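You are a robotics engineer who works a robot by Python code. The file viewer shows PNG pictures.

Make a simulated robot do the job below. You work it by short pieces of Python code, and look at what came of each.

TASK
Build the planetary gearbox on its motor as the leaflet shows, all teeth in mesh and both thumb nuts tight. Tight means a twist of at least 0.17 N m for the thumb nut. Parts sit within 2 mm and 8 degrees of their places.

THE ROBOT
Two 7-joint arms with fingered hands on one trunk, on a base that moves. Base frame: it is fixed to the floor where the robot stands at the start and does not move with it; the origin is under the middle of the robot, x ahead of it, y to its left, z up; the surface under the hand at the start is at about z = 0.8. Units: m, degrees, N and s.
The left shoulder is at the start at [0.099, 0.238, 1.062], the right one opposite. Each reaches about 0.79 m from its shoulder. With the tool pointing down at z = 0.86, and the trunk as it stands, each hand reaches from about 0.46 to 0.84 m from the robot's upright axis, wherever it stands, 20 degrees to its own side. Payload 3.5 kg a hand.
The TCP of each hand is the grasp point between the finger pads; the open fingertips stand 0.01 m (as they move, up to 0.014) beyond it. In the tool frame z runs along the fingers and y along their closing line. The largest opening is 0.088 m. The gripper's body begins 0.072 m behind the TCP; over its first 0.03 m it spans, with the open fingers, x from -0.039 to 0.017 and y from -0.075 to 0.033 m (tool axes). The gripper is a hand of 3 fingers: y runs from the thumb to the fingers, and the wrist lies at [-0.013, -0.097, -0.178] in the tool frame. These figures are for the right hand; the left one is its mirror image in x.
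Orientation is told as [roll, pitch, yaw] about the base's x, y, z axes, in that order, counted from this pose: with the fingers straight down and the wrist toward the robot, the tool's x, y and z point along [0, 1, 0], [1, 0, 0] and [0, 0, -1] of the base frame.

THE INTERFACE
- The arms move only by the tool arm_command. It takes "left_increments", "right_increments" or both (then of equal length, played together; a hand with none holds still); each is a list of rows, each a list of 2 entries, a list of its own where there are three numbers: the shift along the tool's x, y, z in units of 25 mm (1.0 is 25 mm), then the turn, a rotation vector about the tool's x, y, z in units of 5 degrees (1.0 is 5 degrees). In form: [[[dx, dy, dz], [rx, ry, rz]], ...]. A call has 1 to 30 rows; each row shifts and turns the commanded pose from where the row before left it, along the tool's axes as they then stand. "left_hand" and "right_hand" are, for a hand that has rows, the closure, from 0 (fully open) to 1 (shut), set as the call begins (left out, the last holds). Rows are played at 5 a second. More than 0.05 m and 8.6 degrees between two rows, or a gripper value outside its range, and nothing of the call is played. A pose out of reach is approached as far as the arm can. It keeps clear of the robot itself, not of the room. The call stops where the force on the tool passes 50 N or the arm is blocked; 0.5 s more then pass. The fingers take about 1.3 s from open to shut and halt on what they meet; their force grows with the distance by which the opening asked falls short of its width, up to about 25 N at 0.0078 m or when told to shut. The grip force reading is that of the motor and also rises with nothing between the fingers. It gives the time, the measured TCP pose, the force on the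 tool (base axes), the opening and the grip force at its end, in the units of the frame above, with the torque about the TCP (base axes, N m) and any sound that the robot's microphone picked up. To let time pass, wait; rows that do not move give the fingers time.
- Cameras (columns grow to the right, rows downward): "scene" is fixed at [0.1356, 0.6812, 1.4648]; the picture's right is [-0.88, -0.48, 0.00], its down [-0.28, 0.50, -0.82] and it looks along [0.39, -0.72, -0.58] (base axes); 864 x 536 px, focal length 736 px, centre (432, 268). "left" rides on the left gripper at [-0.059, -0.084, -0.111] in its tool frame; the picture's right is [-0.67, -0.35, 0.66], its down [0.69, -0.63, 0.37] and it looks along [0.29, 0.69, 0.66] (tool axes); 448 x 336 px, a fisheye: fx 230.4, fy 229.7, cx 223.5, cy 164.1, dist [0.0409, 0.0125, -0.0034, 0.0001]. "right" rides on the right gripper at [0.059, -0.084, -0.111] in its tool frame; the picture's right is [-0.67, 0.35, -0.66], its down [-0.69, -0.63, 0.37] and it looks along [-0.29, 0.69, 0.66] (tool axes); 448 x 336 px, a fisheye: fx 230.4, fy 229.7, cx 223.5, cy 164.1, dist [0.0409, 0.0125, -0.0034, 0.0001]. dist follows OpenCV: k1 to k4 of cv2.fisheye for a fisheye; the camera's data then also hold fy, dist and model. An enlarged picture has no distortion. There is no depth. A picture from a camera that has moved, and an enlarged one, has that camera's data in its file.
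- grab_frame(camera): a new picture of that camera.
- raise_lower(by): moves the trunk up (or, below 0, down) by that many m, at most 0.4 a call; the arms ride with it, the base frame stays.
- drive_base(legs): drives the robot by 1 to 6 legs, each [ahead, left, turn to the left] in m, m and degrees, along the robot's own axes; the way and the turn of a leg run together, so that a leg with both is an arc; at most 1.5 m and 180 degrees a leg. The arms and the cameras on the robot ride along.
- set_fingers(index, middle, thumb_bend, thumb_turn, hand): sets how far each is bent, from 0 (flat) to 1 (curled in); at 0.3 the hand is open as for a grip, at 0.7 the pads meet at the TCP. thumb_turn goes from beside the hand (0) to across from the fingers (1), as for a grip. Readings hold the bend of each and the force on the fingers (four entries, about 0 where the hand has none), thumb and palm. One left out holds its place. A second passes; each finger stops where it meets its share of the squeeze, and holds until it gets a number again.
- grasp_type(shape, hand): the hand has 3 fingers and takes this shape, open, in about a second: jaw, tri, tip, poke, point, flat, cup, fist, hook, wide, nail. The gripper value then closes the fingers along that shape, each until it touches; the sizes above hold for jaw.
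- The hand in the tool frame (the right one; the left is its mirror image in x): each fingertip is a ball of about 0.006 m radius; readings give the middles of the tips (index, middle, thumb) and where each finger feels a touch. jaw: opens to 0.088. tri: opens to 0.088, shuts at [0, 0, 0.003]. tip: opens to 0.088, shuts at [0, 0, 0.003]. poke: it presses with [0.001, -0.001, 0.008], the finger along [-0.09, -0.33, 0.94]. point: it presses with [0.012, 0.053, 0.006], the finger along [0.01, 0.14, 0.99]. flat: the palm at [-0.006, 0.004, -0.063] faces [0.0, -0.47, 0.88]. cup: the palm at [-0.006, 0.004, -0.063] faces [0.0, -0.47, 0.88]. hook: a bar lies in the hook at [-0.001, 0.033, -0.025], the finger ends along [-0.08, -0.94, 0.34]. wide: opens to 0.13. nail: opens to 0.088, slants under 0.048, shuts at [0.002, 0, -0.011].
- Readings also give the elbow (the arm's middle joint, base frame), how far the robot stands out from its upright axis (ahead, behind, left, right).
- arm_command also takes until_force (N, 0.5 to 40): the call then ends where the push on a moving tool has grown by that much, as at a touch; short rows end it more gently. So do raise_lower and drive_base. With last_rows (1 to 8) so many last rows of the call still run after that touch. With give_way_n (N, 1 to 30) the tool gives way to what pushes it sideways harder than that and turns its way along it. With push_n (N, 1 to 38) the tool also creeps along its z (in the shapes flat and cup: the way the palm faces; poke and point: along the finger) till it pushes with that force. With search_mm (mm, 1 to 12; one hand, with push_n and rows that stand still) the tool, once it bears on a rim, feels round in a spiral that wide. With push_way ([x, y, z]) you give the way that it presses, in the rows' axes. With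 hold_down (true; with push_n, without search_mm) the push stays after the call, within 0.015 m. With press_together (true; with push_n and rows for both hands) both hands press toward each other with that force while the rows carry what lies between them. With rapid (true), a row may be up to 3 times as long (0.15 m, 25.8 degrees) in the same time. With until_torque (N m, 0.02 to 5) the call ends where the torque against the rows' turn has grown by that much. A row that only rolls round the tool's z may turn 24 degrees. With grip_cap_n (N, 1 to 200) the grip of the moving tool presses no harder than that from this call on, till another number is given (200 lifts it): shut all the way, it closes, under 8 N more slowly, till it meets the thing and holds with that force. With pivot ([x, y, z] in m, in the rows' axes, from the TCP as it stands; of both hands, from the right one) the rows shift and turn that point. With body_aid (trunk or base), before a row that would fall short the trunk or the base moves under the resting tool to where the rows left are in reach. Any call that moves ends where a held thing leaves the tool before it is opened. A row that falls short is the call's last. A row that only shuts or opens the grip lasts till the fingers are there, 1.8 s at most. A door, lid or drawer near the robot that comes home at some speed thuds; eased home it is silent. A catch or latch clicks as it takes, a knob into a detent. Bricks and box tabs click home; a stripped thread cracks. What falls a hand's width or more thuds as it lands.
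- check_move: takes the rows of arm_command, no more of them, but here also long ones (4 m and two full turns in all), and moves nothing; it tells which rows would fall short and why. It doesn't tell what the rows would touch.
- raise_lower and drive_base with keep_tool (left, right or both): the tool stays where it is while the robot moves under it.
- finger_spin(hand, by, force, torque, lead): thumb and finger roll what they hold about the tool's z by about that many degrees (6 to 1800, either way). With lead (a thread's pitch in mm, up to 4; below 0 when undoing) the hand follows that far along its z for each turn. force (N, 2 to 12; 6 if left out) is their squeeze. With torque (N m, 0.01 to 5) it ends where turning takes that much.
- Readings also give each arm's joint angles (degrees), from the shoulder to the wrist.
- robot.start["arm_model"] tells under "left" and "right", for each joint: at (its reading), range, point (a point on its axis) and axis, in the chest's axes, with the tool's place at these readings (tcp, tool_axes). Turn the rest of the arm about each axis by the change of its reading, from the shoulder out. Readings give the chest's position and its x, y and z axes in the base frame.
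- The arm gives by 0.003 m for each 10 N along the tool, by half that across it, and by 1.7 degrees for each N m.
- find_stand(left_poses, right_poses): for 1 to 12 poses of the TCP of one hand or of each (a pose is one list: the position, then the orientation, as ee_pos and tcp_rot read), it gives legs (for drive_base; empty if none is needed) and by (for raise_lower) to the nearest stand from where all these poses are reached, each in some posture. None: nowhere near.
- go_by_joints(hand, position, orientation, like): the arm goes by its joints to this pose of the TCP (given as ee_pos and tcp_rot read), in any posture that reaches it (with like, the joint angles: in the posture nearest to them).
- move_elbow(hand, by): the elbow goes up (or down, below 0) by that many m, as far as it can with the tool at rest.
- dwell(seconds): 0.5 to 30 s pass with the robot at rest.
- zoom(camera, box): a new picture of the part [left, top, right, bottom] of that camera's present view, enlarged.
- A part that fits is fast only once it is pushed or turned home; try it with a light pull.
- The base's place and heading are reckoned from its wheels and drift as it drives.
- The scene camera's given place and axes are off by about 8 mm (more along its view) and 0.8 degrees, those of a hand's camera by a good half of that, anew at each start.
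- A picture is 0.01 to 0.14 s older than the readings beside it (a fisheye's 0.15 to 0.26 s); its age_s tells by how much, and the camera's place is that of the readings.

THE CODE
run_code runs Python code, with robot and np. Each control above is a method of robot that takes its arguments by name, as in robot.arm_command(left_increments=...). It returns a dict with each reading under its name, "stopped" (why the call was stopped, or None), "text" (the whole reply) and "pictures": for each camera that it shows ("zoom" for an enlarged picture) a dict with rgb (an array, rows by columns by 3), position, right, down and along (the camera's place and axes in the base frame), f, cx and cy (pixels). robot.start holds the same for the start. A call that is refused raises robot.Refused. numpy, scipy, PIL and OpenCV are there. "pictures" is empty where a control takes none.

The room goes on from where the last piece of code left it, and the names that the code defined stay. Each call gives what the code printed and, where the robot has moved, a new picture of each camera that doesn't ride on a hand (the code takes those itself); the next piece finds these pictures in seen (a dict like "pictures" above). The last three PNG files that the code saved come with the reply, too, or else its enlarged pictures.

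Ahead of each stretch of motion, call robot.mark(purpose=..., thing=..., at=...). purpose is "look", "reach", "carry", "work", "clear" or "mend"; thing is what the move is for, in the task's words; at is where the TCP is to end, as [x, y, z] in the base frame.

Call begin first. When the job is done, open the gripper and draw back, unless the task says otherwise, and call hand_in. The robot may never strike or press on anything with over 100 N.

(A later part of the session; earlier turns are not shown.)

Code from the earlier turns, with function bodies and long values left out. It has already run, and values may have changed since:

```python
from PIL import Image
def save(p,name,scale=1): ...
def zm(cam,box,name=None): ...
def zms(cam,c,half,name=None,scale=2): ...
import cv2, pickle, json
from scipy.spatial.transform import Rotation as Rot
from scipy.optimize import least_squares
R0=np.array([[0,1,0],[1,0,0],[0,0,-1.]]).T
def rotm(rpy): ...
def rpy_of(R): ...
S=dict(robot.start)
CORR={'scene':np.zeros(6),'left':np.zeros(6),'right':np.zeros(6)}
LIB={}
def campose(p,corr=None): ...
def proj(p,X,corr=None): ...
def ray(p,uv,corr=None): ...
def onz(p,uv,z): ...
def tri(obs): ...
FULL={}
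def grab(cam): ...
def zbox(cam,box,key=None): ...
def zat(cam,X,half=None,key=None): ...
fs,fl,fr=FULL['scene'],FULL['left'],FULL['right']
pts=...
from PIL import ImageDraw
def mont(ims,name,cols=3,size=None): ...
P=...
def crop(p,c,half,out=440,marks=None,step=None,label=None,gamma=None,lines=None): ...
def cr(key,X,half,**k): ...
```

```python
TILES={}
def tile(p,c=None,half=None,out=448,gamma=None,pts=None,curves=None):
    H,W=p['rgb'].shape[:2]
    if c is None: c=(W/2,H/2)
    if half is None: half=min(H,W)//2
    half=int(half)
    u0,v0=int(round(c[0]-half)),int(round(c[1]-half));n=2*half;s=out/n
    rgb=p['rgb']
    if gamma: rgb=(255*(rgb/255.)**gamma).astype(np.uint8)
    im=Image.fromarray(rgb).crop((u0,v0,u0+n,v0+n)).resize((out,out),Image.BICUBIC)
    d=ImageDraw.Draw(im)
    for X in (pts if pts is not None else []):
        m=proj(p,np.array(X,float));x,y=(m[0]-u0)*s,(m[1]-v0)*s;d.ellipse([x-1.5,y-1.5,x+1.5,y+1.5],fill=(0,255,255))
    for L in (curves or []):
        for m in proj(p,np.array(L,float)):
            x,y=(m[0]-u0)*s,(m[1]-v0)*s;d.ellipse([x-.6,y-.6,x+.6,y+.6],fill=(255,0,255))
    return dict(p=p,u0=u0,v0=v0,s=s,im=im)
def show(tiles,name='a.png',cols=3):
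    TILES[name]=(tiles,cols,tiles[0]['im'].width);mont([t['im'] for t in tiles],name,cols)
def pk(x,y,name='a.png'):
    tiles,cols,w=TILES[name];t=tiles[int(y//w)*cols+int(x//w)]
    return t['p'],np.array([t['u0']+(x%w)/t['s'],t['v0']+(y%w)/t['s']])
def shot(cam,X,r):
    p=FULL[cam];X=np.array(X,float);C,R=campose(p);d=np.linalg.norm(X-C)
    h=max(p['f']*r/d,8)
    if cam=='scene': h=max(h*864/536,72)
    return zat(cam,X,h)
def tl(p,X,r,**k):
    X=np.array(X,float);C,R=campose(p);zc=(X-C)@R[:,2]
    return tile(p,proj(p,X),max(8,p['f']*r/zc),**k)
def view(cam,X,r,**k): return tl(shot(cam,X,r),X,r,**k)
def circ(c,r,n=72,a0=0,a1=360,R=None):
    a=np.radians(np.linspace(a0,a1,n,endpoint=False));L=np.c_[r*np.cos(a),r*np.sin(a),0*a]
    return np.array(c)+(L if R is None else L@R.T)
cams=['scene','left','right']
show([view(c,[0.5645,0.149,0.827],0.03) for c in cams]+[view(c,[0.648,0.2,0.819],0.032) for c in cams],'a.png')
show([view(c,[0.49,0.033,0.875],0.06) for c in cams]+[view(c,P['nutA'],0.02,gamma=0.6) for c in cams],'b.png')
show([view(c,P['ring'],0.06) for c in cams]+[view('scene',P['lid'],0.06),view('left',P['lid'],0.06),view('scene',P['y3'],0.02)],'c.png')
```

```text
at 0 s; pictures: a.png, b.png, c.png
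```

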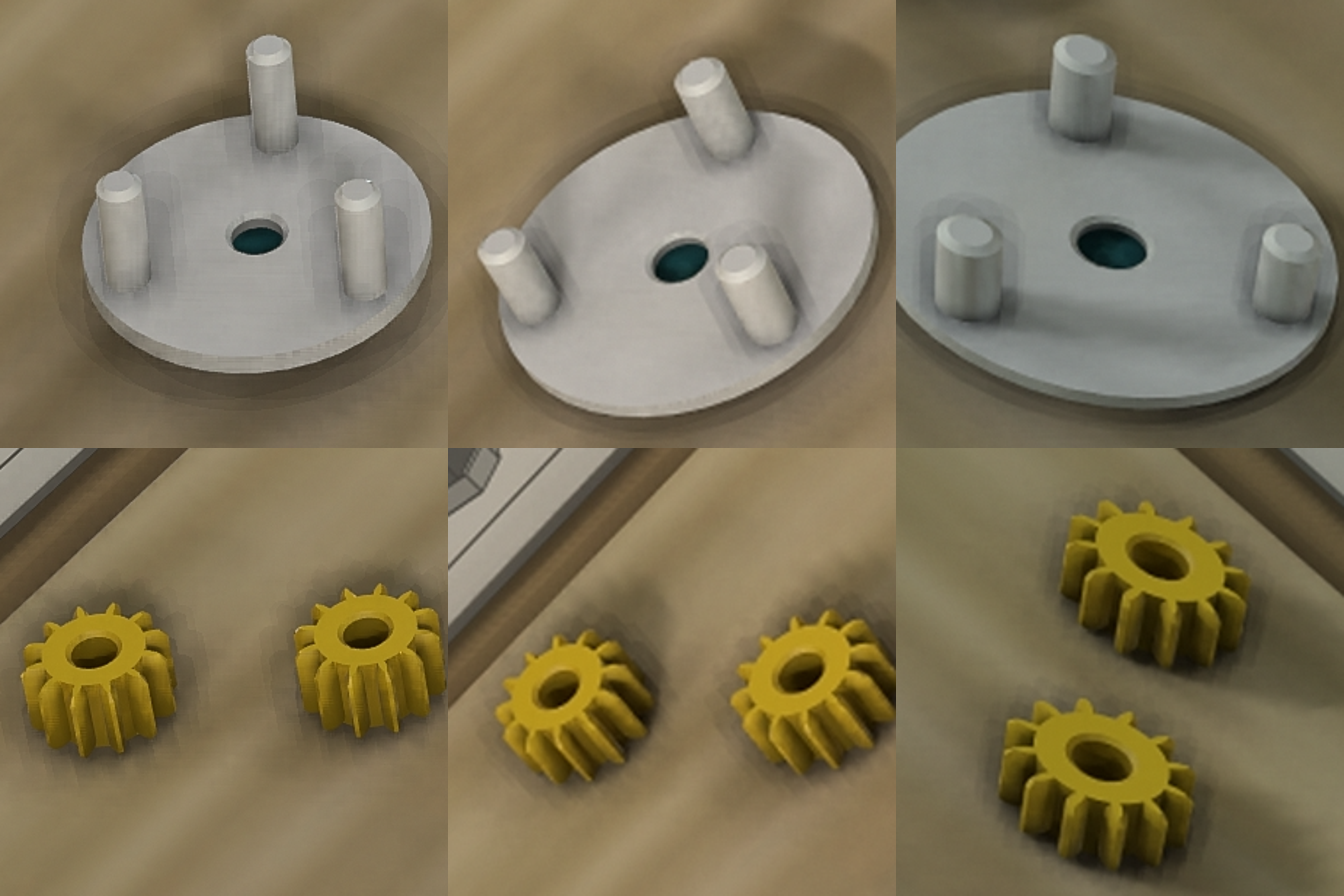

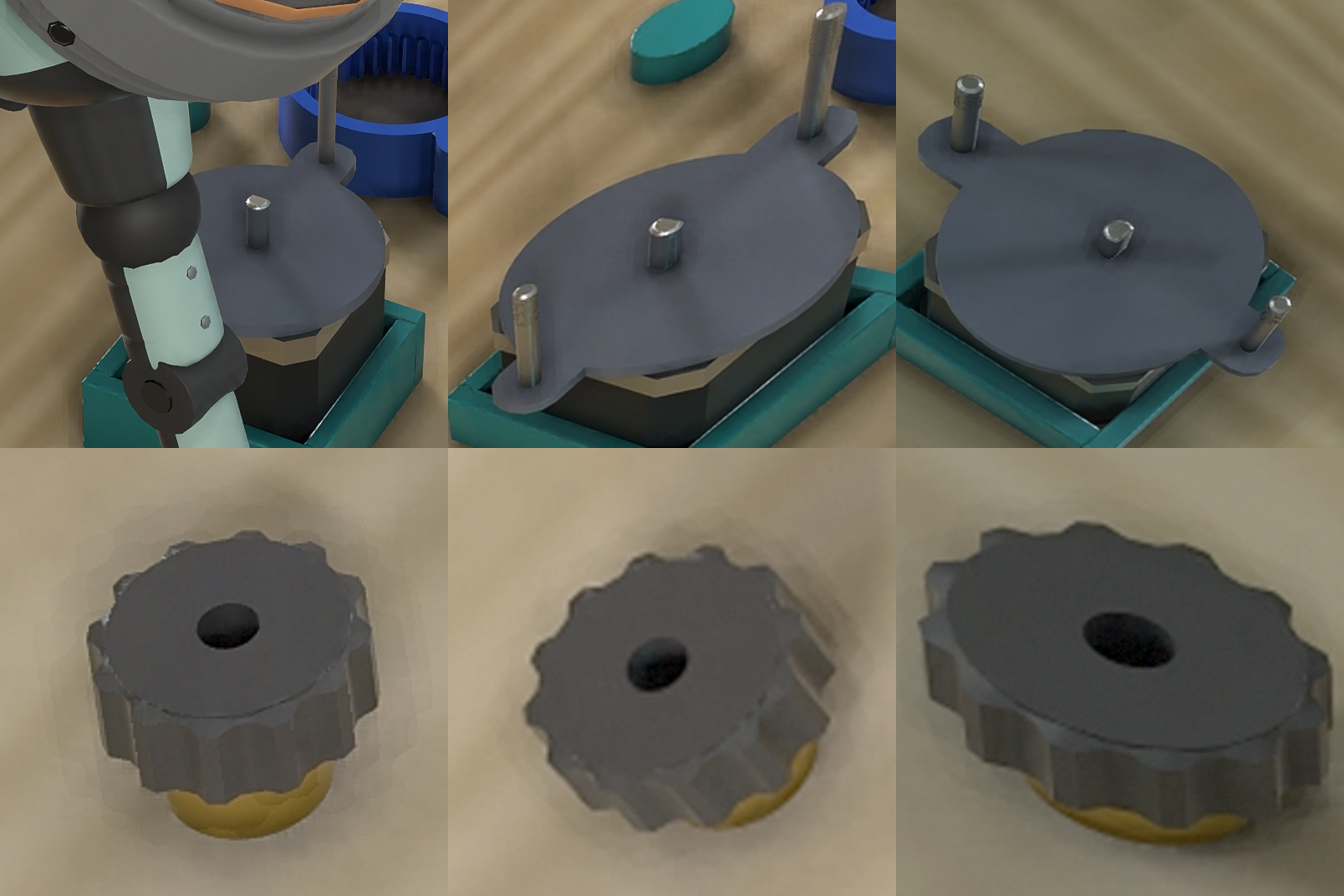

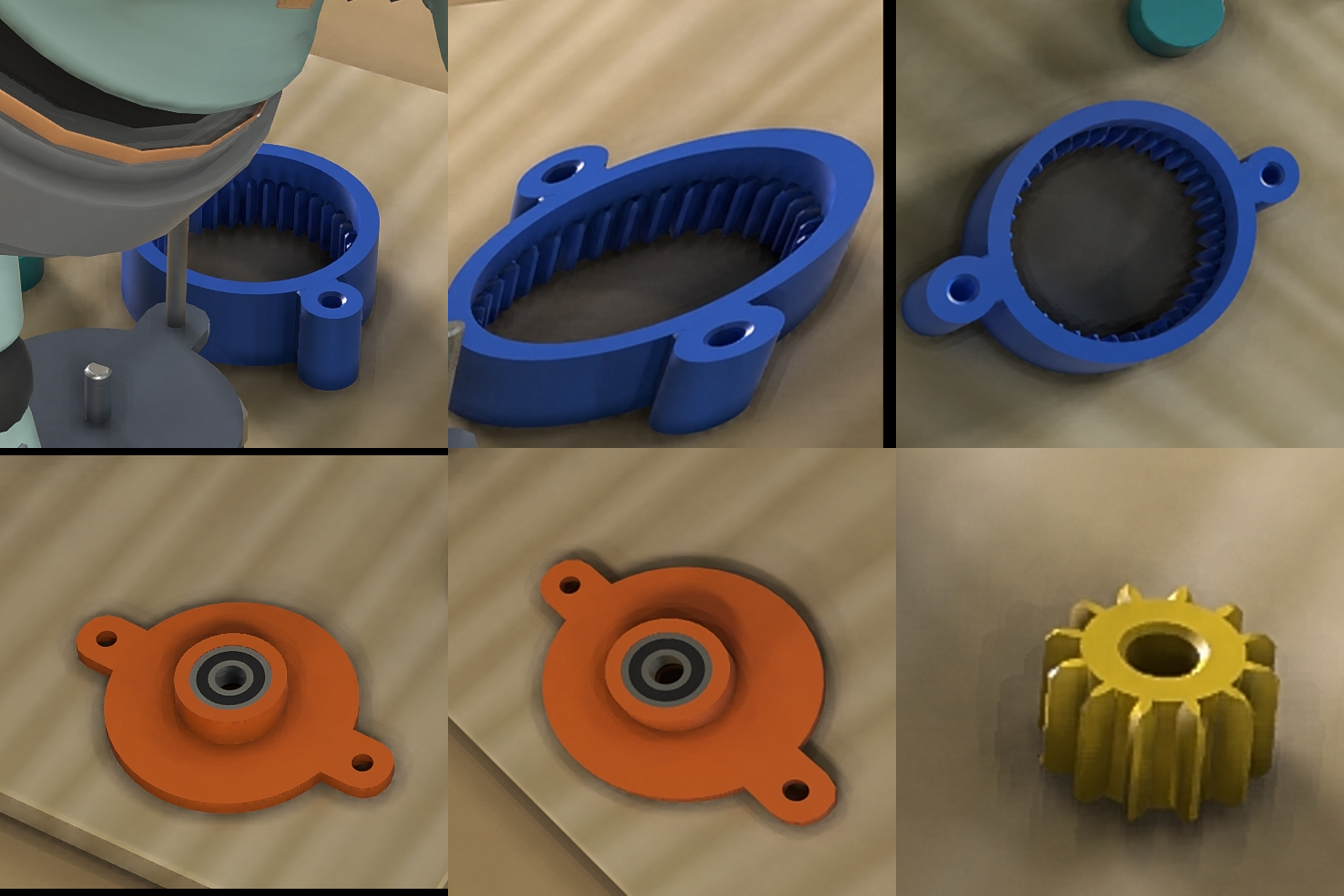

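```python
OBS=[]  # (name, picture, uv)
def ob(name,*xy,f='a.png'):
    for x,y in xy:
        p,uv=pk(x,y,f);OBS.append((name,p,uv))
ob('pinA',(268,45),(698,71.5),(1291,238)); ob('pinB',(118,181),(502,241),(1080,47)); ob('pinC',(358,189.5),(740,259),(966,232))
ob('car',(258,234),(679.5,258),(1112,241))
ob('y1',(94,650),(558,688),(1159,556)); ob('y2',(366,631),(799,671),(1098,757))
ob('shaft',(257,201),(664,226),(1117,230),f='b.png'); ob('studL',(525,290),(969,83),f='b.png'); ob('studR',(831,10),(1280,303),f='b.png')
ob('nutA',(228,626),(657,664),(1128,640),f='b.png')
ob('ringN',(332,300),(729,334),(962,288),f='c.png'); ob('ringF',(561,171),(1273,174),f='c.png')
ob('lidF',(106,638),(570,585),f='c.png');ob('lidN',(362,763),(795.5,790),f='c.png');ob('lid',(231,677),(666,670),f='c.png')
ob('y3',(1163,649),f='c.png')
show([view('right',P['y3'],0.02),view('left',P['sun'],0.02,gamma=.7),view('right',P['sun'],0.02,gamma=.7),view('scene',P['green']+[0,0,.01],0.035),view('left',P['green'],0.035),view('right',P['nutB'],0.02,gamma=.6),view('left',P['nutB'],0.02,gamma=.6),view('scene',P['nutB'],0.03),view('scene',P['sun'],0.03)],'a.png')
```

```text
at 0 s; pictures: a.png
```

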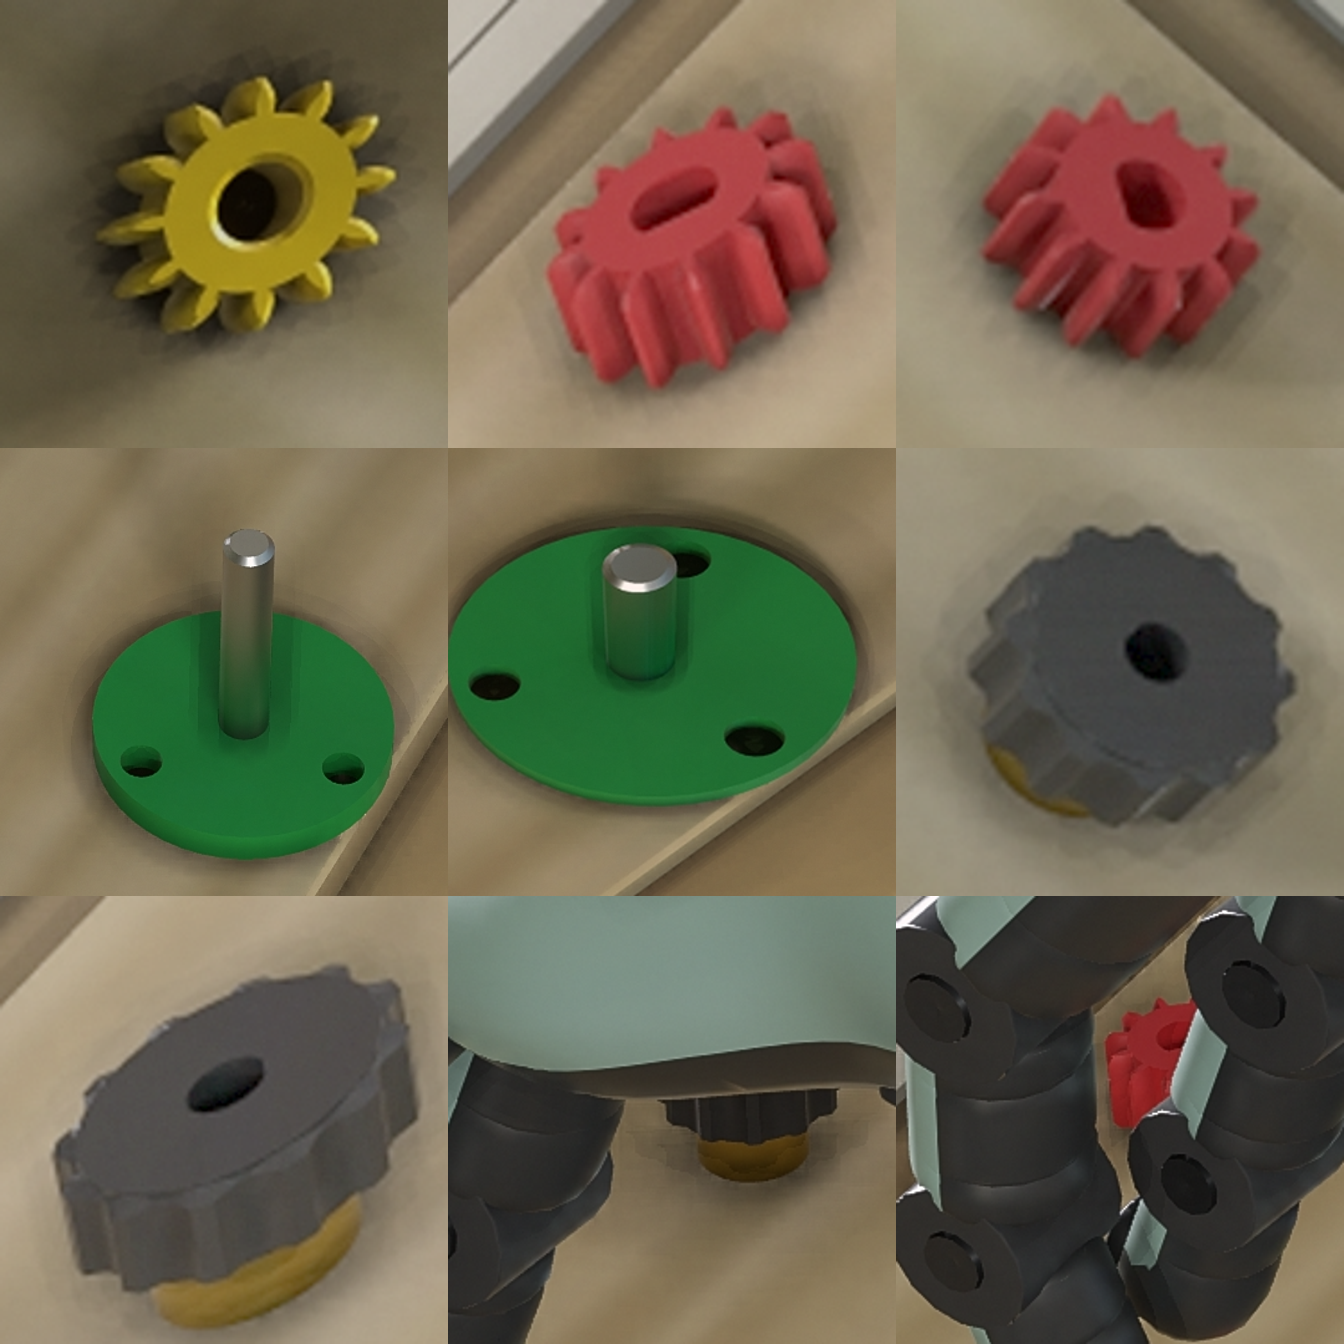

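```python
ob('y3',(261,202)); ob('sun',(675,199),(1151,194)); ob('gtop',(248,544),(639,565)); ob('gh1',(141,761),(494,686)); ob('gh2',(343,768),(755,739)); ob('nutB',(1157,653),(226,1084))
SAMEZ=[['y1','y2','y3'],['nutA','nutB'],['pinA','pinB','pinC'],['studL','studR'],['ringN','ringF'],['lidF','lidN'],['gh1','gh2']]
EXTRA=[]
PT={}
def bundle(verbose=True,sig=0.00015):
    names=sorted({o[0] for o in OBS if sum(q[0]==o[0] for q in OBS)>1})
    obs=[o for o in OBS if o[0] in names]
    X0=np.array([tri([(o[1],o[2]) for o in obs if o[0]==n])[0] for n in names])
    def unpack(x): return {c:x[6*i:6*i+6] for i,c in enumerate(cams)},dict(zip(names,x[18:].reshape(-1,3)))
    def res(x,split=False):
        co,X=unpack(x);r=[]
        for n,p,uv in obs:
            C,d=ray(p,uv,co[p['cam']]);e=np.cross(X[n]-C,d);r+=list(e/p.get('sig',sig))
        k=len(r)
        for c in cams:
            s=(0.006,0.006,0.009,.009,.009,.009) if c=='scene' else (0.003,0.003,0.004,.005,.005,.005)
            r+=list(co[c]/np.array(s))
        for g in SAMEZ:
            g=[n for n in g if n in X]
            for n in g[1:]: r.append((X[n][2]-X[g[0]][2])/0.0001)
        for f in EXTRA: r+=list(np.atleast_1d(f(X)))
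        return np.array(r)
    x0=np.r_[np.concatenate([CORR[c] for c in cams]),X0.ravel()]
    s=least_squares(res,x0,x_scale=0.001,loss='soft_l1',f_scale=2.5)
    co,X=unpack(s.x);CORR.update({c:co[c].copy() for c in cams});PT.update(X)
    cov=np.linalg.inv(s.jac.T@s.jac);sd=np.sqrt(np.diag(cov))
    if verbose:
        for i,c in enumerate(cams): print(c,np.round(co[c][:3]*1000,2),np.round(np.degrees(co[c][3:]),2),'sd',np.round(sd[6*i:6*i+3]*1000,2),np.round(np.degrees(sd[6*i+3:6*i+6]),2))
        r=res(s.x)
        for j,n in enumerate(names):
            print(n,np.round(X[n],4),'sd',np.round(sd[18+3*j:21+3*j]*1000,1),'res',[f"{o[1]['cam'][0]}{np.linalg.norm(r[3*i:3*i+3])*o[1].get('sig',sig)*1000:.2f}" for i,o in enumerate(obs) if o[0]==n])
bundle()
D=lambda a,b: np.linalg.norm(PT[a]-PT[b])*1000
print(D('studL','studR'),D('ringN','ringF'),D('lidF','lidN'),D('pinA','pinB'),D('pinA','pinC'),D('pinB','pinC'),D('gh1','gh2'))
```

```text
scene [-1.97  2.43  3.67] [-0.06 -0.34 -0.7 ] sd [3.43 3.34 6.48] [0.14 0.18 0.13]
left [-1.23 -0.33 -9.48] [ 0.04 -0.32  0.06] sd [2.21 2.33 3.36] [0.15 0.14 0.14]
right [-1.43 -0.21  5.97] [-0.34  0.25 -0.02] sd [2.63 2.35 3.57] [0.15 0.17 0.15]
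car [0.5688 0.1462 0.8148] sd [4.4 2.3 5.8] res ['s0.20', 'l0.05', 'r0.24']
gh1 [0.4177 0.1576 0.8057] sd [3.3 2.2 5.8] res ['s0.10', 'l0.09']
gh2 [0.3895 0.1431 0.8057] sd [3.2 2.2 5.8] res ['s0.06', 'l0.06']
gtop [0.4084 0.1415 0.8442] sd [3.2 2.2 5.5] res ['s0.07', 'l0.07']
lid [0.4592 0.2248 0.8132] sd [3.5 2.4 5.7] res ['s0.00', 'l0.00']
lidF [0.5012 0.2238 0.8038] sd [3.8 2.4 5.8] res ['s0.14', 'l0.12']
lidN [0.4179 0.2255 0.8038] sd [3.3 2.4 5.8] res ['s0.07', 'l0.06']
nutA [0.5789 0.2144 0.8189] sd [4.5 2.5 5.7] res ['s0.03', 'l0.10', 'r0.08']
nutB [ 0.6597 -0.0397  0.8189] sd [5.3 3.2 5.7] res ['r0.12', 'l0.12']
pinA [0.5771 0.1298 0.8324] sd [4.5 2.4 5.6] res ['s0.09', 'l0.09', 'r0.06']
pinB [0.5787 0.1616 0.8324] sd [4.5 2.4 5.6] res ['s0.09', 'l0.31', 'r0.24']
pinC [0.5503 0.1472 0.8324] sd [4.2 2.3 5.6] res ['s0.02', 'l0.08', 'r0.12']
ringF [ 0.5534 -0.1308  0.8236] sd [4.4 3.8 5.7] res ['l0.03', 'r0.03']
ringN [ 0.4825 -0.0857  0.8236] sd [3.8 3.4 5.7] res ['s0.04', 'l0.14', 'r0.16']
shaft [0.4906 0.0282 0.875 ] sd [3.8 2.6 5.2] res ['s0.16', 'l0.29', 'r0.17']
studL [0.4893 0.0696 0.8995] sd [3.7 2.4 4.9] res ['l0.09', 'r0.07']
studR [ 0.4921 -0.0139  0.8995] sd [3.8 2.8 4.9] res ['l0.14', 'r0.11']
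sun [0.6809 0.0216 0.8115] sd [5.5 2.8 5.8] res ['l0.07', 'r0.07']
y1 [0.672  0.2092 0.8117] sd [5.3 2.6 5.8] res ['s0.06', 'l0.15', 'r0.06']
y2 [0.6407 0.1869 0.8117] sd [5.  2.5 5.8] res ['s0.03', 'l0.13', 'r0.11']
y3 [ 0.4295 -0.0962  0.8117] sd [3.5 3.5 5.8] res ['s0.07', 'r0.06']
83.54192527910409 84.10739891024055 83.40602160383466 31.78654306358096 31.884967987523343 31.77467167349126 31.642737364080908
at 0 s; pictures: none, as the robot has not moved
```

```python
def pose(h): return np.array(S[h+'_ee_pos'],float),rotm(S[h+'_tcp_rot'])
def tips(h):
    p,R=pose(h);return p+np.array(S[h+'_fingertips'])@R.T
tL=tips('left');tR=tips('right')
show([view('scene',tL[0]+[0,0,.015],0.035,pts=tL,gamma=.7),view('scene',tL[2]+[0,0,.015],0.035,pts=tL,gamma=.7),view('scene',tR.mean(0)+[0,0,.03],0.08,pts=tR,gamma=.7),
view('left',tL[0],0.025,pts=tL,gamma=.7),view('left',tL[2],0.025,pts=tL,gamma=.7),view('right',tR[2],0.025,pts=tR,gamma=.7)])
def onerow(h,pos,yaw,frm=None):
    p,R=frm or pose(h);R2=rotm([0,0,yaw])
    return [list(R.T@(np.array(pos)-p)/0.025),list(np.degrees(Rot.from_matrix(R.T@R2).as_rotvec())/5)]
for h,n,pos,yaws in [('left','car',[0.565,0.147,0.82],[0,-45]),('left','motor',[0.49,0.028,0.87],[30,0,-45,-90]),('left','green',[0.408,0.14,0.84],[0,-45,-90]),('left','y1',[0.67,0.21,0.82],[0,-45]),('right','y3',[0.43,-0.096,0.82],[0,45,90]),('right','motor',[0.49,0.028,0.87],[-30,0,45,90])]:
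    for y in yaws:
        r=robot.check_move(**{h+'_increments':[onerow(h,pos,y)]});print(h,n,y,r['text'][:300])
```

```text
left car 0 every row is in reach
left fingertips at the last pose, as now bent (base frame): [[0.612, 0.142, 0.819], [0.613, 0.156, 0.818], [0.513, 0.147, 0.82]]
left car -45 every row is in reach
left fingertips at the last pose, as now bent (base frame): [[0.594, 0.108, 0.819], [0.605, 0.118, 0.818], [0.528, 0.182, 0.82]]
left motor 30 every row is in reach
left fingertips at the last pose, as now bent (base frame): [[0.533, 0.048, 0.869], [0.527, 0.06, 0.868], [0.445, 0.003, 0.87]]
left motor 0 every row is in reach
left fingertips at the last pose, as now bent (base frame): [[0.537, 0.023, 0.869], [0.538, 0.037, 0.868], [0.438, 0.028, 0.87]]
left motor -45 every row is in reach
left fingertips at the last pose, as now bent (base frame): [[0.52, -0.011, 0.869], [0.53, -0.001, 0.868], [0.453, 0.063, 0.87]]
left motor -90 every row is in reach
left fingertips at the last pose, as now bent (base frame): [[0.483, -0.021, 0.869], [0.497, -0.022, 0.868], [0.488, 0.078, 0.87]]
left green 0 left hand would fall short: row 1 (row 1: joint 1, 2 at its end (1 is at the shoulder); short by 0.016 m and 0.0 degrees; the last pose is in reach with the trunk moved by 0.05 m; with body_aid the robot looks for a place from which the rows are in reach)
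left fingertips at the last pose, as now ben
left green -45 every row is in reach
left fingertips at the last pose, as now bent (base frame): [[0.437, 0.101, 0.839], [0.448, 0.111, 0.838], [0.371, 0.175, 0.84]]
left green -90 every row is in reach
left fingertips at the last pose, as now bent (base frame): [[0.401, 0.091, 0.839], [0.415, 0.09, 0.838], [0.406, 0.19, 0.84]]
left y1 0 every row is in reach
left fingertips at the last pose, as now bent (base frame): [[0.717, 0.205, 0.819], [0.718, 0.219, 0.818], [0.618, 0.21, 0.82]]
left y1 -45 every row is in reach
left fingertips at the last pose, as now bent (base frame): [[0.699, 0.172, 0.819], [0.71, 0.181, 0.818], [0.633, 0.245, 0.82]]
right y3 0 every row is in reach
right fingertips at the last pose, as now bent (base frame): [[0.477, -0.091, 0.82], [0.478, -0.105, 0.819], [0.378, -0.096, 0.821]]
right y3 45 every row is in reach
right fingertips at the last pose, as now bent (base frame): [[0.459, -0.057, 0.82], [0.47, -0.067, 0.819], [0.393, -0.131, 0.821]]
right y3 90 right hand would fall short: row 1 (row 1: joint 7 at its end (1 is at the shoulder); short by 0.097 m and 27.0 degrees; another posture of the arm reaches the last pose; with body_aid the robot looks for a place from which the rows are in reach)
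right fingertips at the last pose, as now bent (base 
right motor -30 every row is in reach
right fingertips at the last pose, as now bent (base frame): [[0.533, 0.008, 0.87], [0.527, -0.004, 0.869], [0.445, 0.053, 0.871]]
right motor 0 every row is in reach
right fingertips at the last pose, as now bent (base frame): [[0.537, 0.033, 0.87], [0.538, 0.019, 0.869], [0.438, 0.028, 0.871]]
right motor 45 every row is in reach
right fingertips at the last pose, as now bent (base frame): [[0.519, 0.067, 0.87], [0.53, 0.057, 0.869], [0.453, -0.007, 0.871]]
right motor 90 right hand would fall short: row 1 (row 1: joint 7 at its end (1 is at the shoulder); short by 0.089 m and 26.0 degrees; another posture of the arm reaches the last pose; with body_aid the robot looks for a place from which the rows are in reach)
right fingertips at the last pose, as now bent (base
at 0 s; pictures: scene, a.png
```

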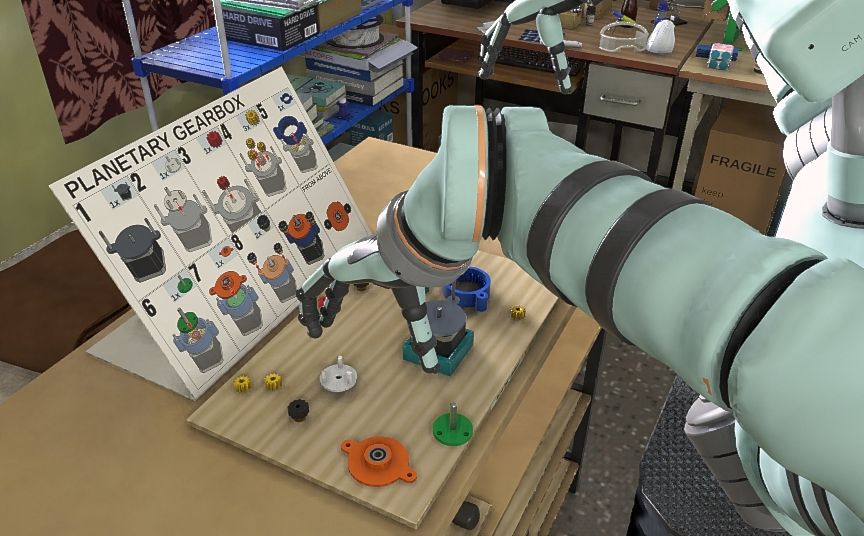

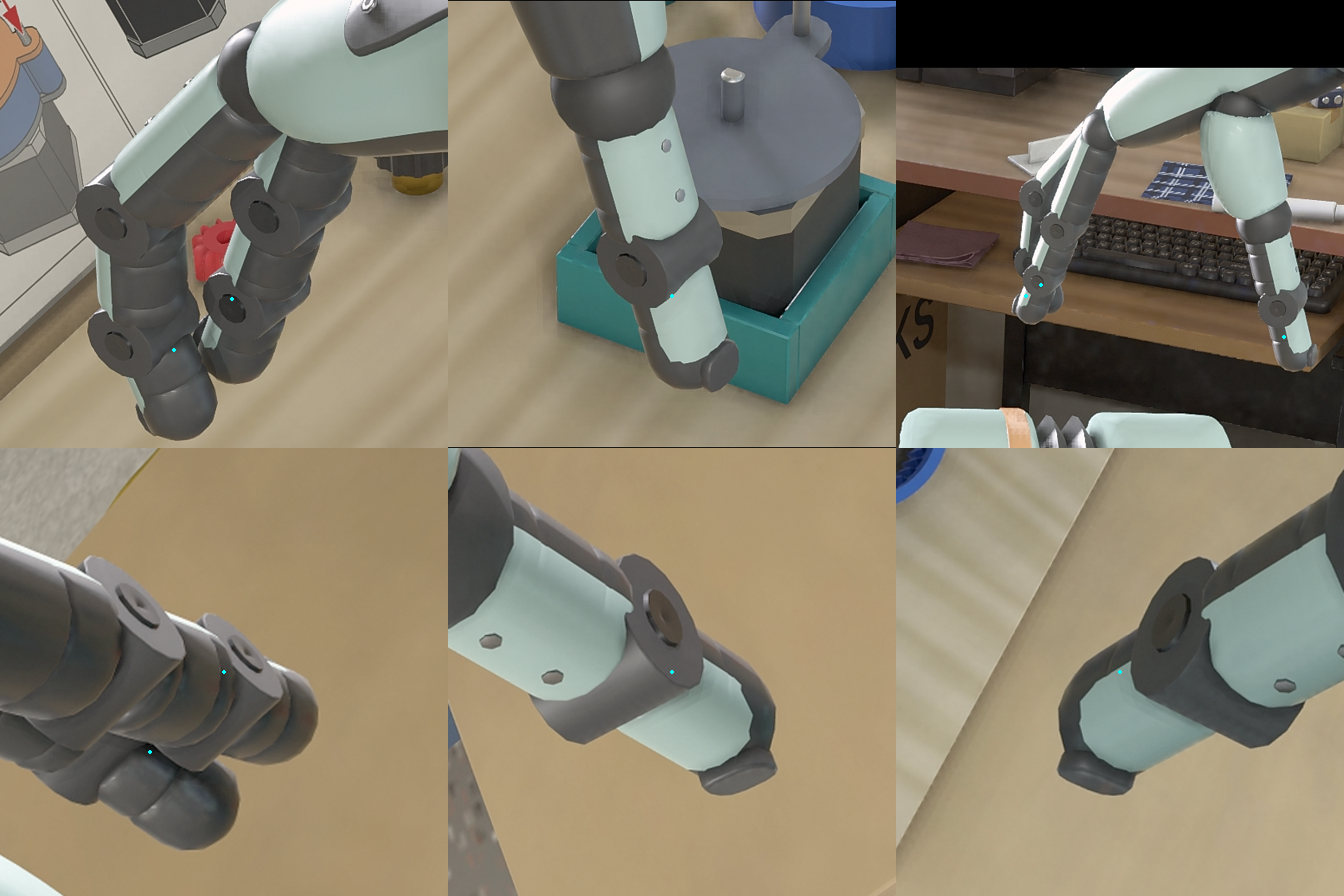

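```python
CB={c:CORR[c].copy() for c in cams}
for c in cams: CORR[c]=np.zeros(6)
def sph(p,X,r=0.006):
    C,R=campose(p);d=np.array(X)-C;d/=np.linalg.norm(d);a=np.cross(d,[0,0,1.]);a/=np.linalg.norm(a);b=np.cross(d,a)
    return circ(X,r,48,R=np.c_[a,b,d])
def tv(cam,X,r,T):
    p=shot(cam,X,r);return tl(p,X,r,pts=T,curves=[sph(p,t) for t in T],gamma=.7)
show([tv('scene',tL[0],0.03,tL),tv('scene',tL[2],0.03,tL),tv('scene',tR.mean(0),0.06,tR),
tv('left',tL[0],0.025,tL),tv('left',tL[2],0.025,tL),tile(fl,proj(fl,tL.mean(0)+[-.01,0,0]),100,pts=tL),
tv('right',tR[0],0.025,tR),tv('right',tR[2],0.025,tR),tile(fr,proj(fr,tR.mean(0)+[-.01,0,0]),100,pts=tR)])
```

```text
at 0 s; pictures: a.png
```

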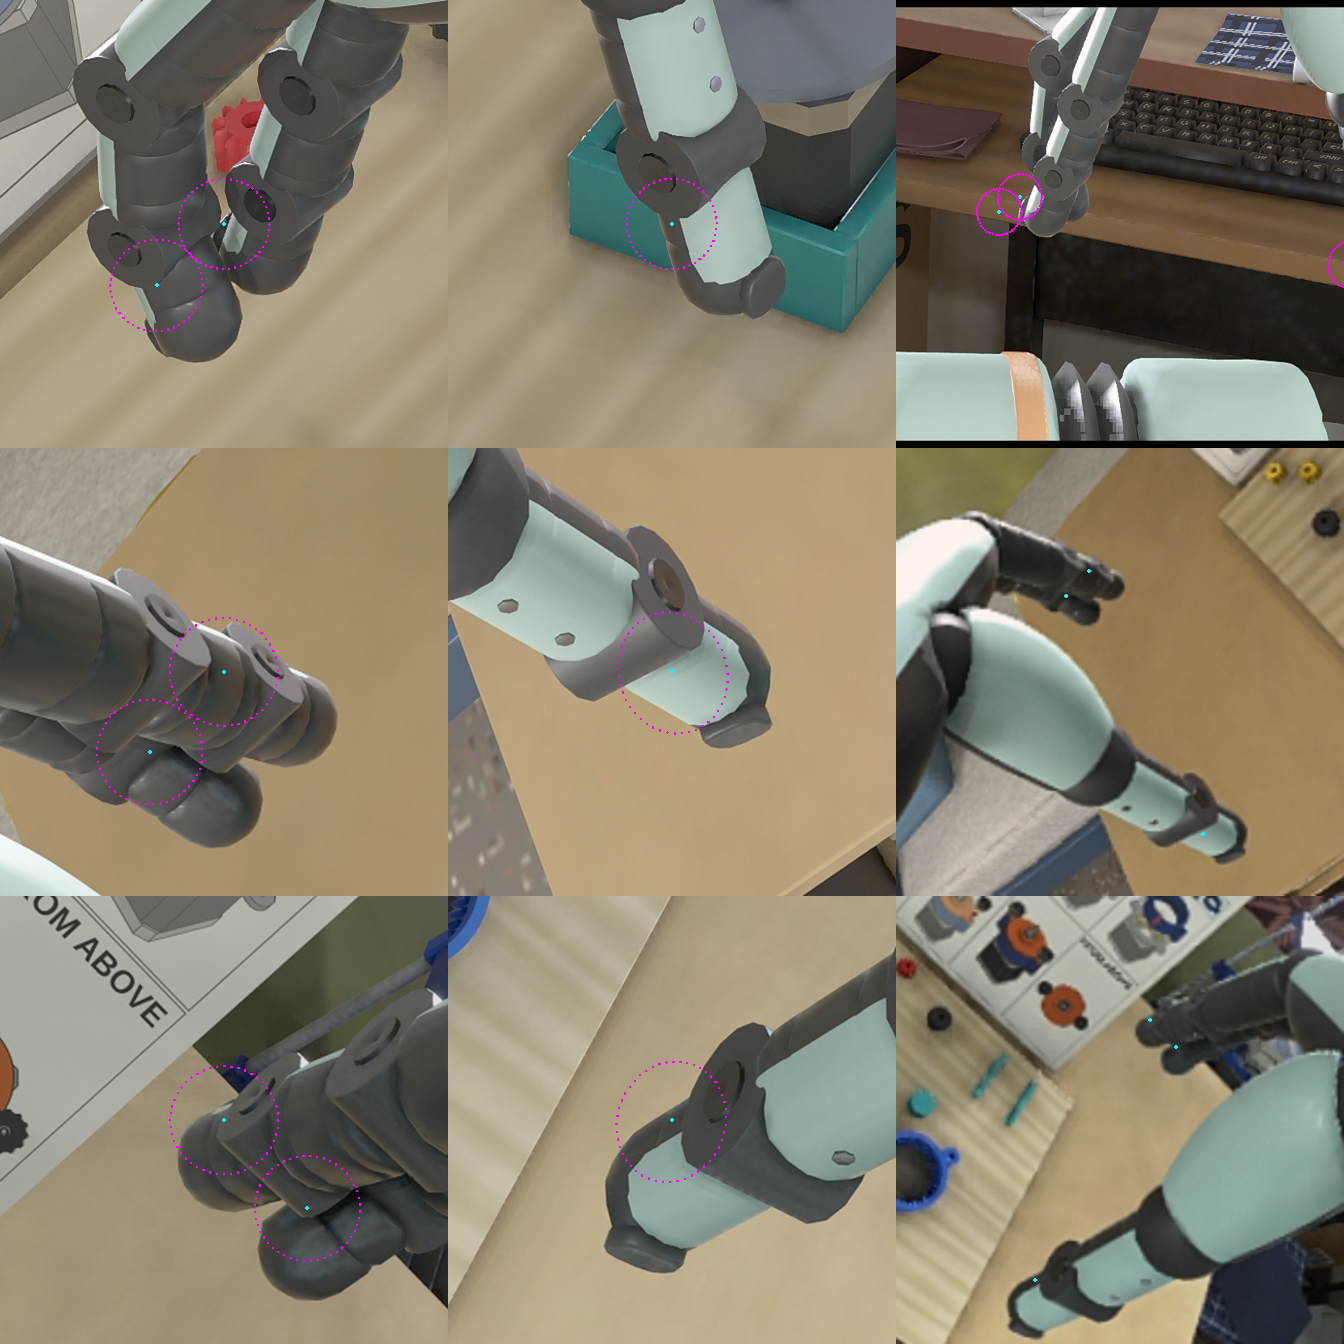

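```python
TOBS=[]  # (hand, finger, pose, tip in tool, picture, uv)
def tob(h,i,x,y,f='a.png'):
    p,uv=pk(x,y,f);TOBS.append((h,i,pose(h),np.array(S[h+'_fingertips'][i]),p,uv))
tob('left',0,262,250);tob('left',1,195,316);tob('left',2,722,270);tob('right',0,1044,214);tob('right',1,1066,200)
tob('left',0,285,715);tob('left',1,209,796);tob('left',2,716,686);tob('right',0,232,1158);tob('right',1,312,1248);tob('right',2,660,1205)
TIPOFF=np.zeros(3)
def bundle(verbose=True,sig=0.00015,tipsd=0.005,only=None):
    global TIPOFF
    names=sorted({o[0] for o in OBS if sum(q[0]==o[0] for q in OBS)>1})
    obs=[o for o in OBS if o[0] in names]
    X0=np.array([PT[n] if n in PT else tri([(o[1],o[2]) for o in obs if o[0]==n])[0] for n in names])
    def unpack(x): return {c:x[6*i:6*i+6] for i,c in enumerate(cams)},dict(zip(names,x[21:].reshape(-1,3))),x[18:21]
    base=[]
    for n,p,uv in obs:
        C,R=campose(p,np.zeros(6));base.append((C,R,R.T@ray(p,uv,np.zeros(6))[1]))
    def res(x):
        co,X,to=unpack(x);r=[];RR={c:Rot.from_rotvec(co[c][3:]).as_matrix() for c in cams}
        for (n,p,uv),(C,R,d) in zip(obs,base):
            c=p['cam'];v=X[n]-(C+R@co[c][:3]);dd=R@RR[c]@d
            r+=list((v-dd*(v@dd))/p.get('sig',sig))
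        for h,i,(tp,tR_),t,p,uv in TOBS:
            C,d=ray(p,uv,co[p['cam']]);Xt=tp+tR_@(t+to*[1 if h=='right' else -1,1,1]);r+=list(np.cross(Xt-C,d)/0.0006)
        r+=list(to/tipsd)
        for c in cams:
            s=(0.006,0.006,0.009,.009,.009,.009) if c=='scene' else (0.003,0.003,0.004,.005,.005,.005)
            r+=list(co[c]/np.array(s))
        for g in SAMEZ:
            g=[n for n in g if n in X]
            for n in g[1:]: r.append((X[n][2]-X[g[0]][2])/0.0001)
        for f in EXTRA: r+=list(np.atleast_1d(f(X)))
        return np.array(r)
    x0=np.r_[np.concatenate([CORR[c] for c in cams]),TIPOFF,X0.ravel()]
    s=least_squares(res,x0,x_scale=0.001,loss='soft_l1',f_scale=2.5,max_nfev=60)
    co,X,to=unpack(s.x);CORR.update({c:co[c].copy() for c in cams});PT.update(X);TIPOFF=to.copy()
    cov=np.linalg.inv(s.jac.T@s.jac);sd=np.sqrt(np.diag(cov))
    if verbose:
        print('cost',s.cost,'tipoff',to*1000,sd[18:21]*1000)
        for i,c in enumerate(cams): print(c,np.round(co[c][:3]*1000,2),np.round(np.degrees(co[c][3:]),2),'sd',np.round(sd[6*i:6*i+3]*1000,2),np.round(np.degrees(sd[6*i+3:6*i+6]),2))
        r=res(s.x);k=3*len(obs)
        print('tip res',[round(np.linalg.norm(r[k+3*i:k+3*i+3])*.6,1) for i in range(len(TOBS))])
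        for j,n in enumerate(names):
            if only is None or n in only: print(n,np.round(X[n],4),'sd',np.round(sd[21+3*j:24+3*j]*1000,1),'res',' '.join(f"{o[1]['cam'][0]}{np.linalg.norm(r[3*i:3*i+3])*o[1].get('sig',sig)*1000:.2f}" for i,o in enumerate(obs) if o[0]==n))
bundle()
print(D('studL','studR'),D('ringN','ringF'),D('lidF','lidN'),D('pinA','pinB'),D('pinA','pinC'),D('pinB','pinC'),D('gh1','gh2'))
```

```text
cost 31.24725414372651 tipoff [ 2.482  -4.769   2.1919] [0.9853 2.5026 2.4895]
scene [ 1.2  -2.49 19.81] [-0.08 -0.4  -0.73] sd [2.61 2.29 3.36] [0.1  0.11 0.07]
left [ -0.74  -3.3  -11.02] [ 0.01 -0.34  0.03] sd [1.7  1.75 2.7 ] [0.09 0.11 0.08]
right [-5.38 -3.3   3.92] [-0.27  0.2  -0.02] sd [1.74 1.68 2.72] [0.1  0.13 0.08]
tip res [np.float64(0.2), np.float64(0.3), np.float64(0.4), np.float64(0.4), np.float64(0.5), np.float64(0.7), np.float64(0.5), np.float64(0.7), np.float64(0.6), np.float64(0.2), np.float64(0.8)]
car [0.562  0.1467 0.8278] sd [2.7 0.4 3.1] res s0.19 l0.06 r0.24
gh1 [0.4151 0.1577 0.8191] sd [2.6 0.5 3.1] res s0.08 l0.07
gh2 [0.3879 0.1436 0.8191] sd [2.6 0.5 3.1] res s0.04 l0.04
gtop [0.4061 0.1421 0.8565] sd [2.6 0.5 3. ] res s0.08 l0.08
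lid [0.4554 0.223  0.8263] sd [2.6 0.7 3. ] res s0.01 l0.01
lidF [0.4963 0.2221 0.8172] sd [2.7 0.6 3. ] res s0.13 l0.12
lidN [0.4153 0.2236 0.8172] sd [2.6 0.7 3. ] res s0.08 l0.07
nutA [0.5717 0.213  0.8318] sd [2.8 0.6 3.1] res s0.02 l0.08 r0.07
nutB [ 0.6503 -0.0337  0.8318] sd [2.9 0.9 3.1] res r0.14 l0.15
pinA [0.57   0.1308 0.8449] sd [2.7 0.4 3. ] res s0.08 l0.08 r0.06
pinB [0.5716 0.1617 0.8449] sd [2.7 0.4 3. ] res s0.09 l0.30 r0.22
pinC [0.5441 0.1477 0.8449] sd [2.7 0.4 3. ] res s0.02 l0.08 r0.12
ringF [ 0.5472 -0.1221  0.8364] sd [2.7 1.2 3.1] res l0.02 r0.02
ringN [ 0.4783 -0.0784  0.8364] sd [2.6 0.9 3.1] res s0.05 l0.16 r0.17
shaft [0.4862 0.032  0.8863] sd [2.6 0.5 2.9] res s0.17 l0.31 r0.16
studL [0.4849 0.0722 0.91  ] sd [2.6 0.4 2.9] res l0.08 r0.06
studR [ 0.4877 -0.0089  0.91  ] sd [2.6 0.6 2.9] res l0.13 r0.10
sun [0.6709 0.0259 0.8246] sd [2.9 0.7 3.2] res l0.04 r0.04
y1 [0.6622 0.208  0.8249] sd [3.  0.5 3.1] res s0.08 l0.16 r0.06
y2 [0.6318 0.1863 0.8249] sd [2.9 0.5 3.1] res s0.03 l0.11 r0.11
y3 [ 0.427  -0.0887  0.8249] sd [2.6 0.9 3.1] res s0.05 r0.03
81.11388594947128 81.60695732881224 80.99680493047697 30.875457098918133 30.959003181460584 30.8654820806177 30.72344890207334
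at 0 s; pictures: none, as the robot has not moved
```

```python
def ortho(p,c,r,out=448,gamma=None,curves=None,pts=None,R=None):
    # top view: up = +x, left = +y
    c=np.array(c,float);g=(np.arange(out)+.5-out/2)*2*r/out
    U,V=np.meshgrid(g,g);L=np.c_[-V.ravel(),-U.ravel(),0*U.ravel()]
    X=c+(L if R is None else L@R.T)
    uv=proj(p,X)-0.5
    rgb=p['rgb']
    if gamma: rgb=(255*(rgb/255.)**gamma).astype(np.uint8)
    a=cv2.remap(rgb,uv[:,0].reshape(out,out).astype(np.float32),uv[:,1].reshape(out,out).astype(np.float32),cv2.INTER_CUBIC)
    im=Image.fromarray(a);d=ImageDraw.Draw(im);s=out/(2*r)
    def xy(X):
        q=np.array(X)-c
        if R is not None: q=q@R
        return out/2-q[1]*s,out/2-q[0]*s
    for Lc in (curves or []):
        for X in Lc: x,y=xy(X);d.ellipse([x-.6,y-.6,x+.6,y+.6],fill=(255,0,255))
    for X in (pts if pts is not None else []): x,y=xy(X);d.ellipse([x-1.5,y-1.5,x+1.5,y+1.5],fill=(0,255,255))
    return dict(p=p,im=im,c=c,r=r,raw=a,R=R)
def opk(x,y,name='a.png'):
    tiles,cols,w=TILES[name];t=tiles[int(y//w)*cols+int(x//w)];s=w/(2*t['r'])
    L=np.array([-(y%w-w/2)/s,-(x%w-w/2)/s,0])
    return t['c']+(L if t['R'] is None else t['R']@L)
def ov(cam,X,r,**k): return ortho(shot(cam,X,r*1.2),X,r,**k)
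show([ov(c,PT['shaft'],0.007) for c in cams]+[ov('left',PT['sun'],0.013,gamma=.7),ov('right',PT['sun'],0.013,gamma=.7),ov('right',PT['y3'],0.013,gamma=.7)])
rc=(PT['ringN']+PT['ringF'])/2
show([ov('right',rc,0.052,out=660,gamma=.7),ov('right',PT['shaft']-[0,0,.015],0.052,out=660,gamma=.7)],'b.png')
```

```text
at 0 s; pictures: a.png, b.png
```

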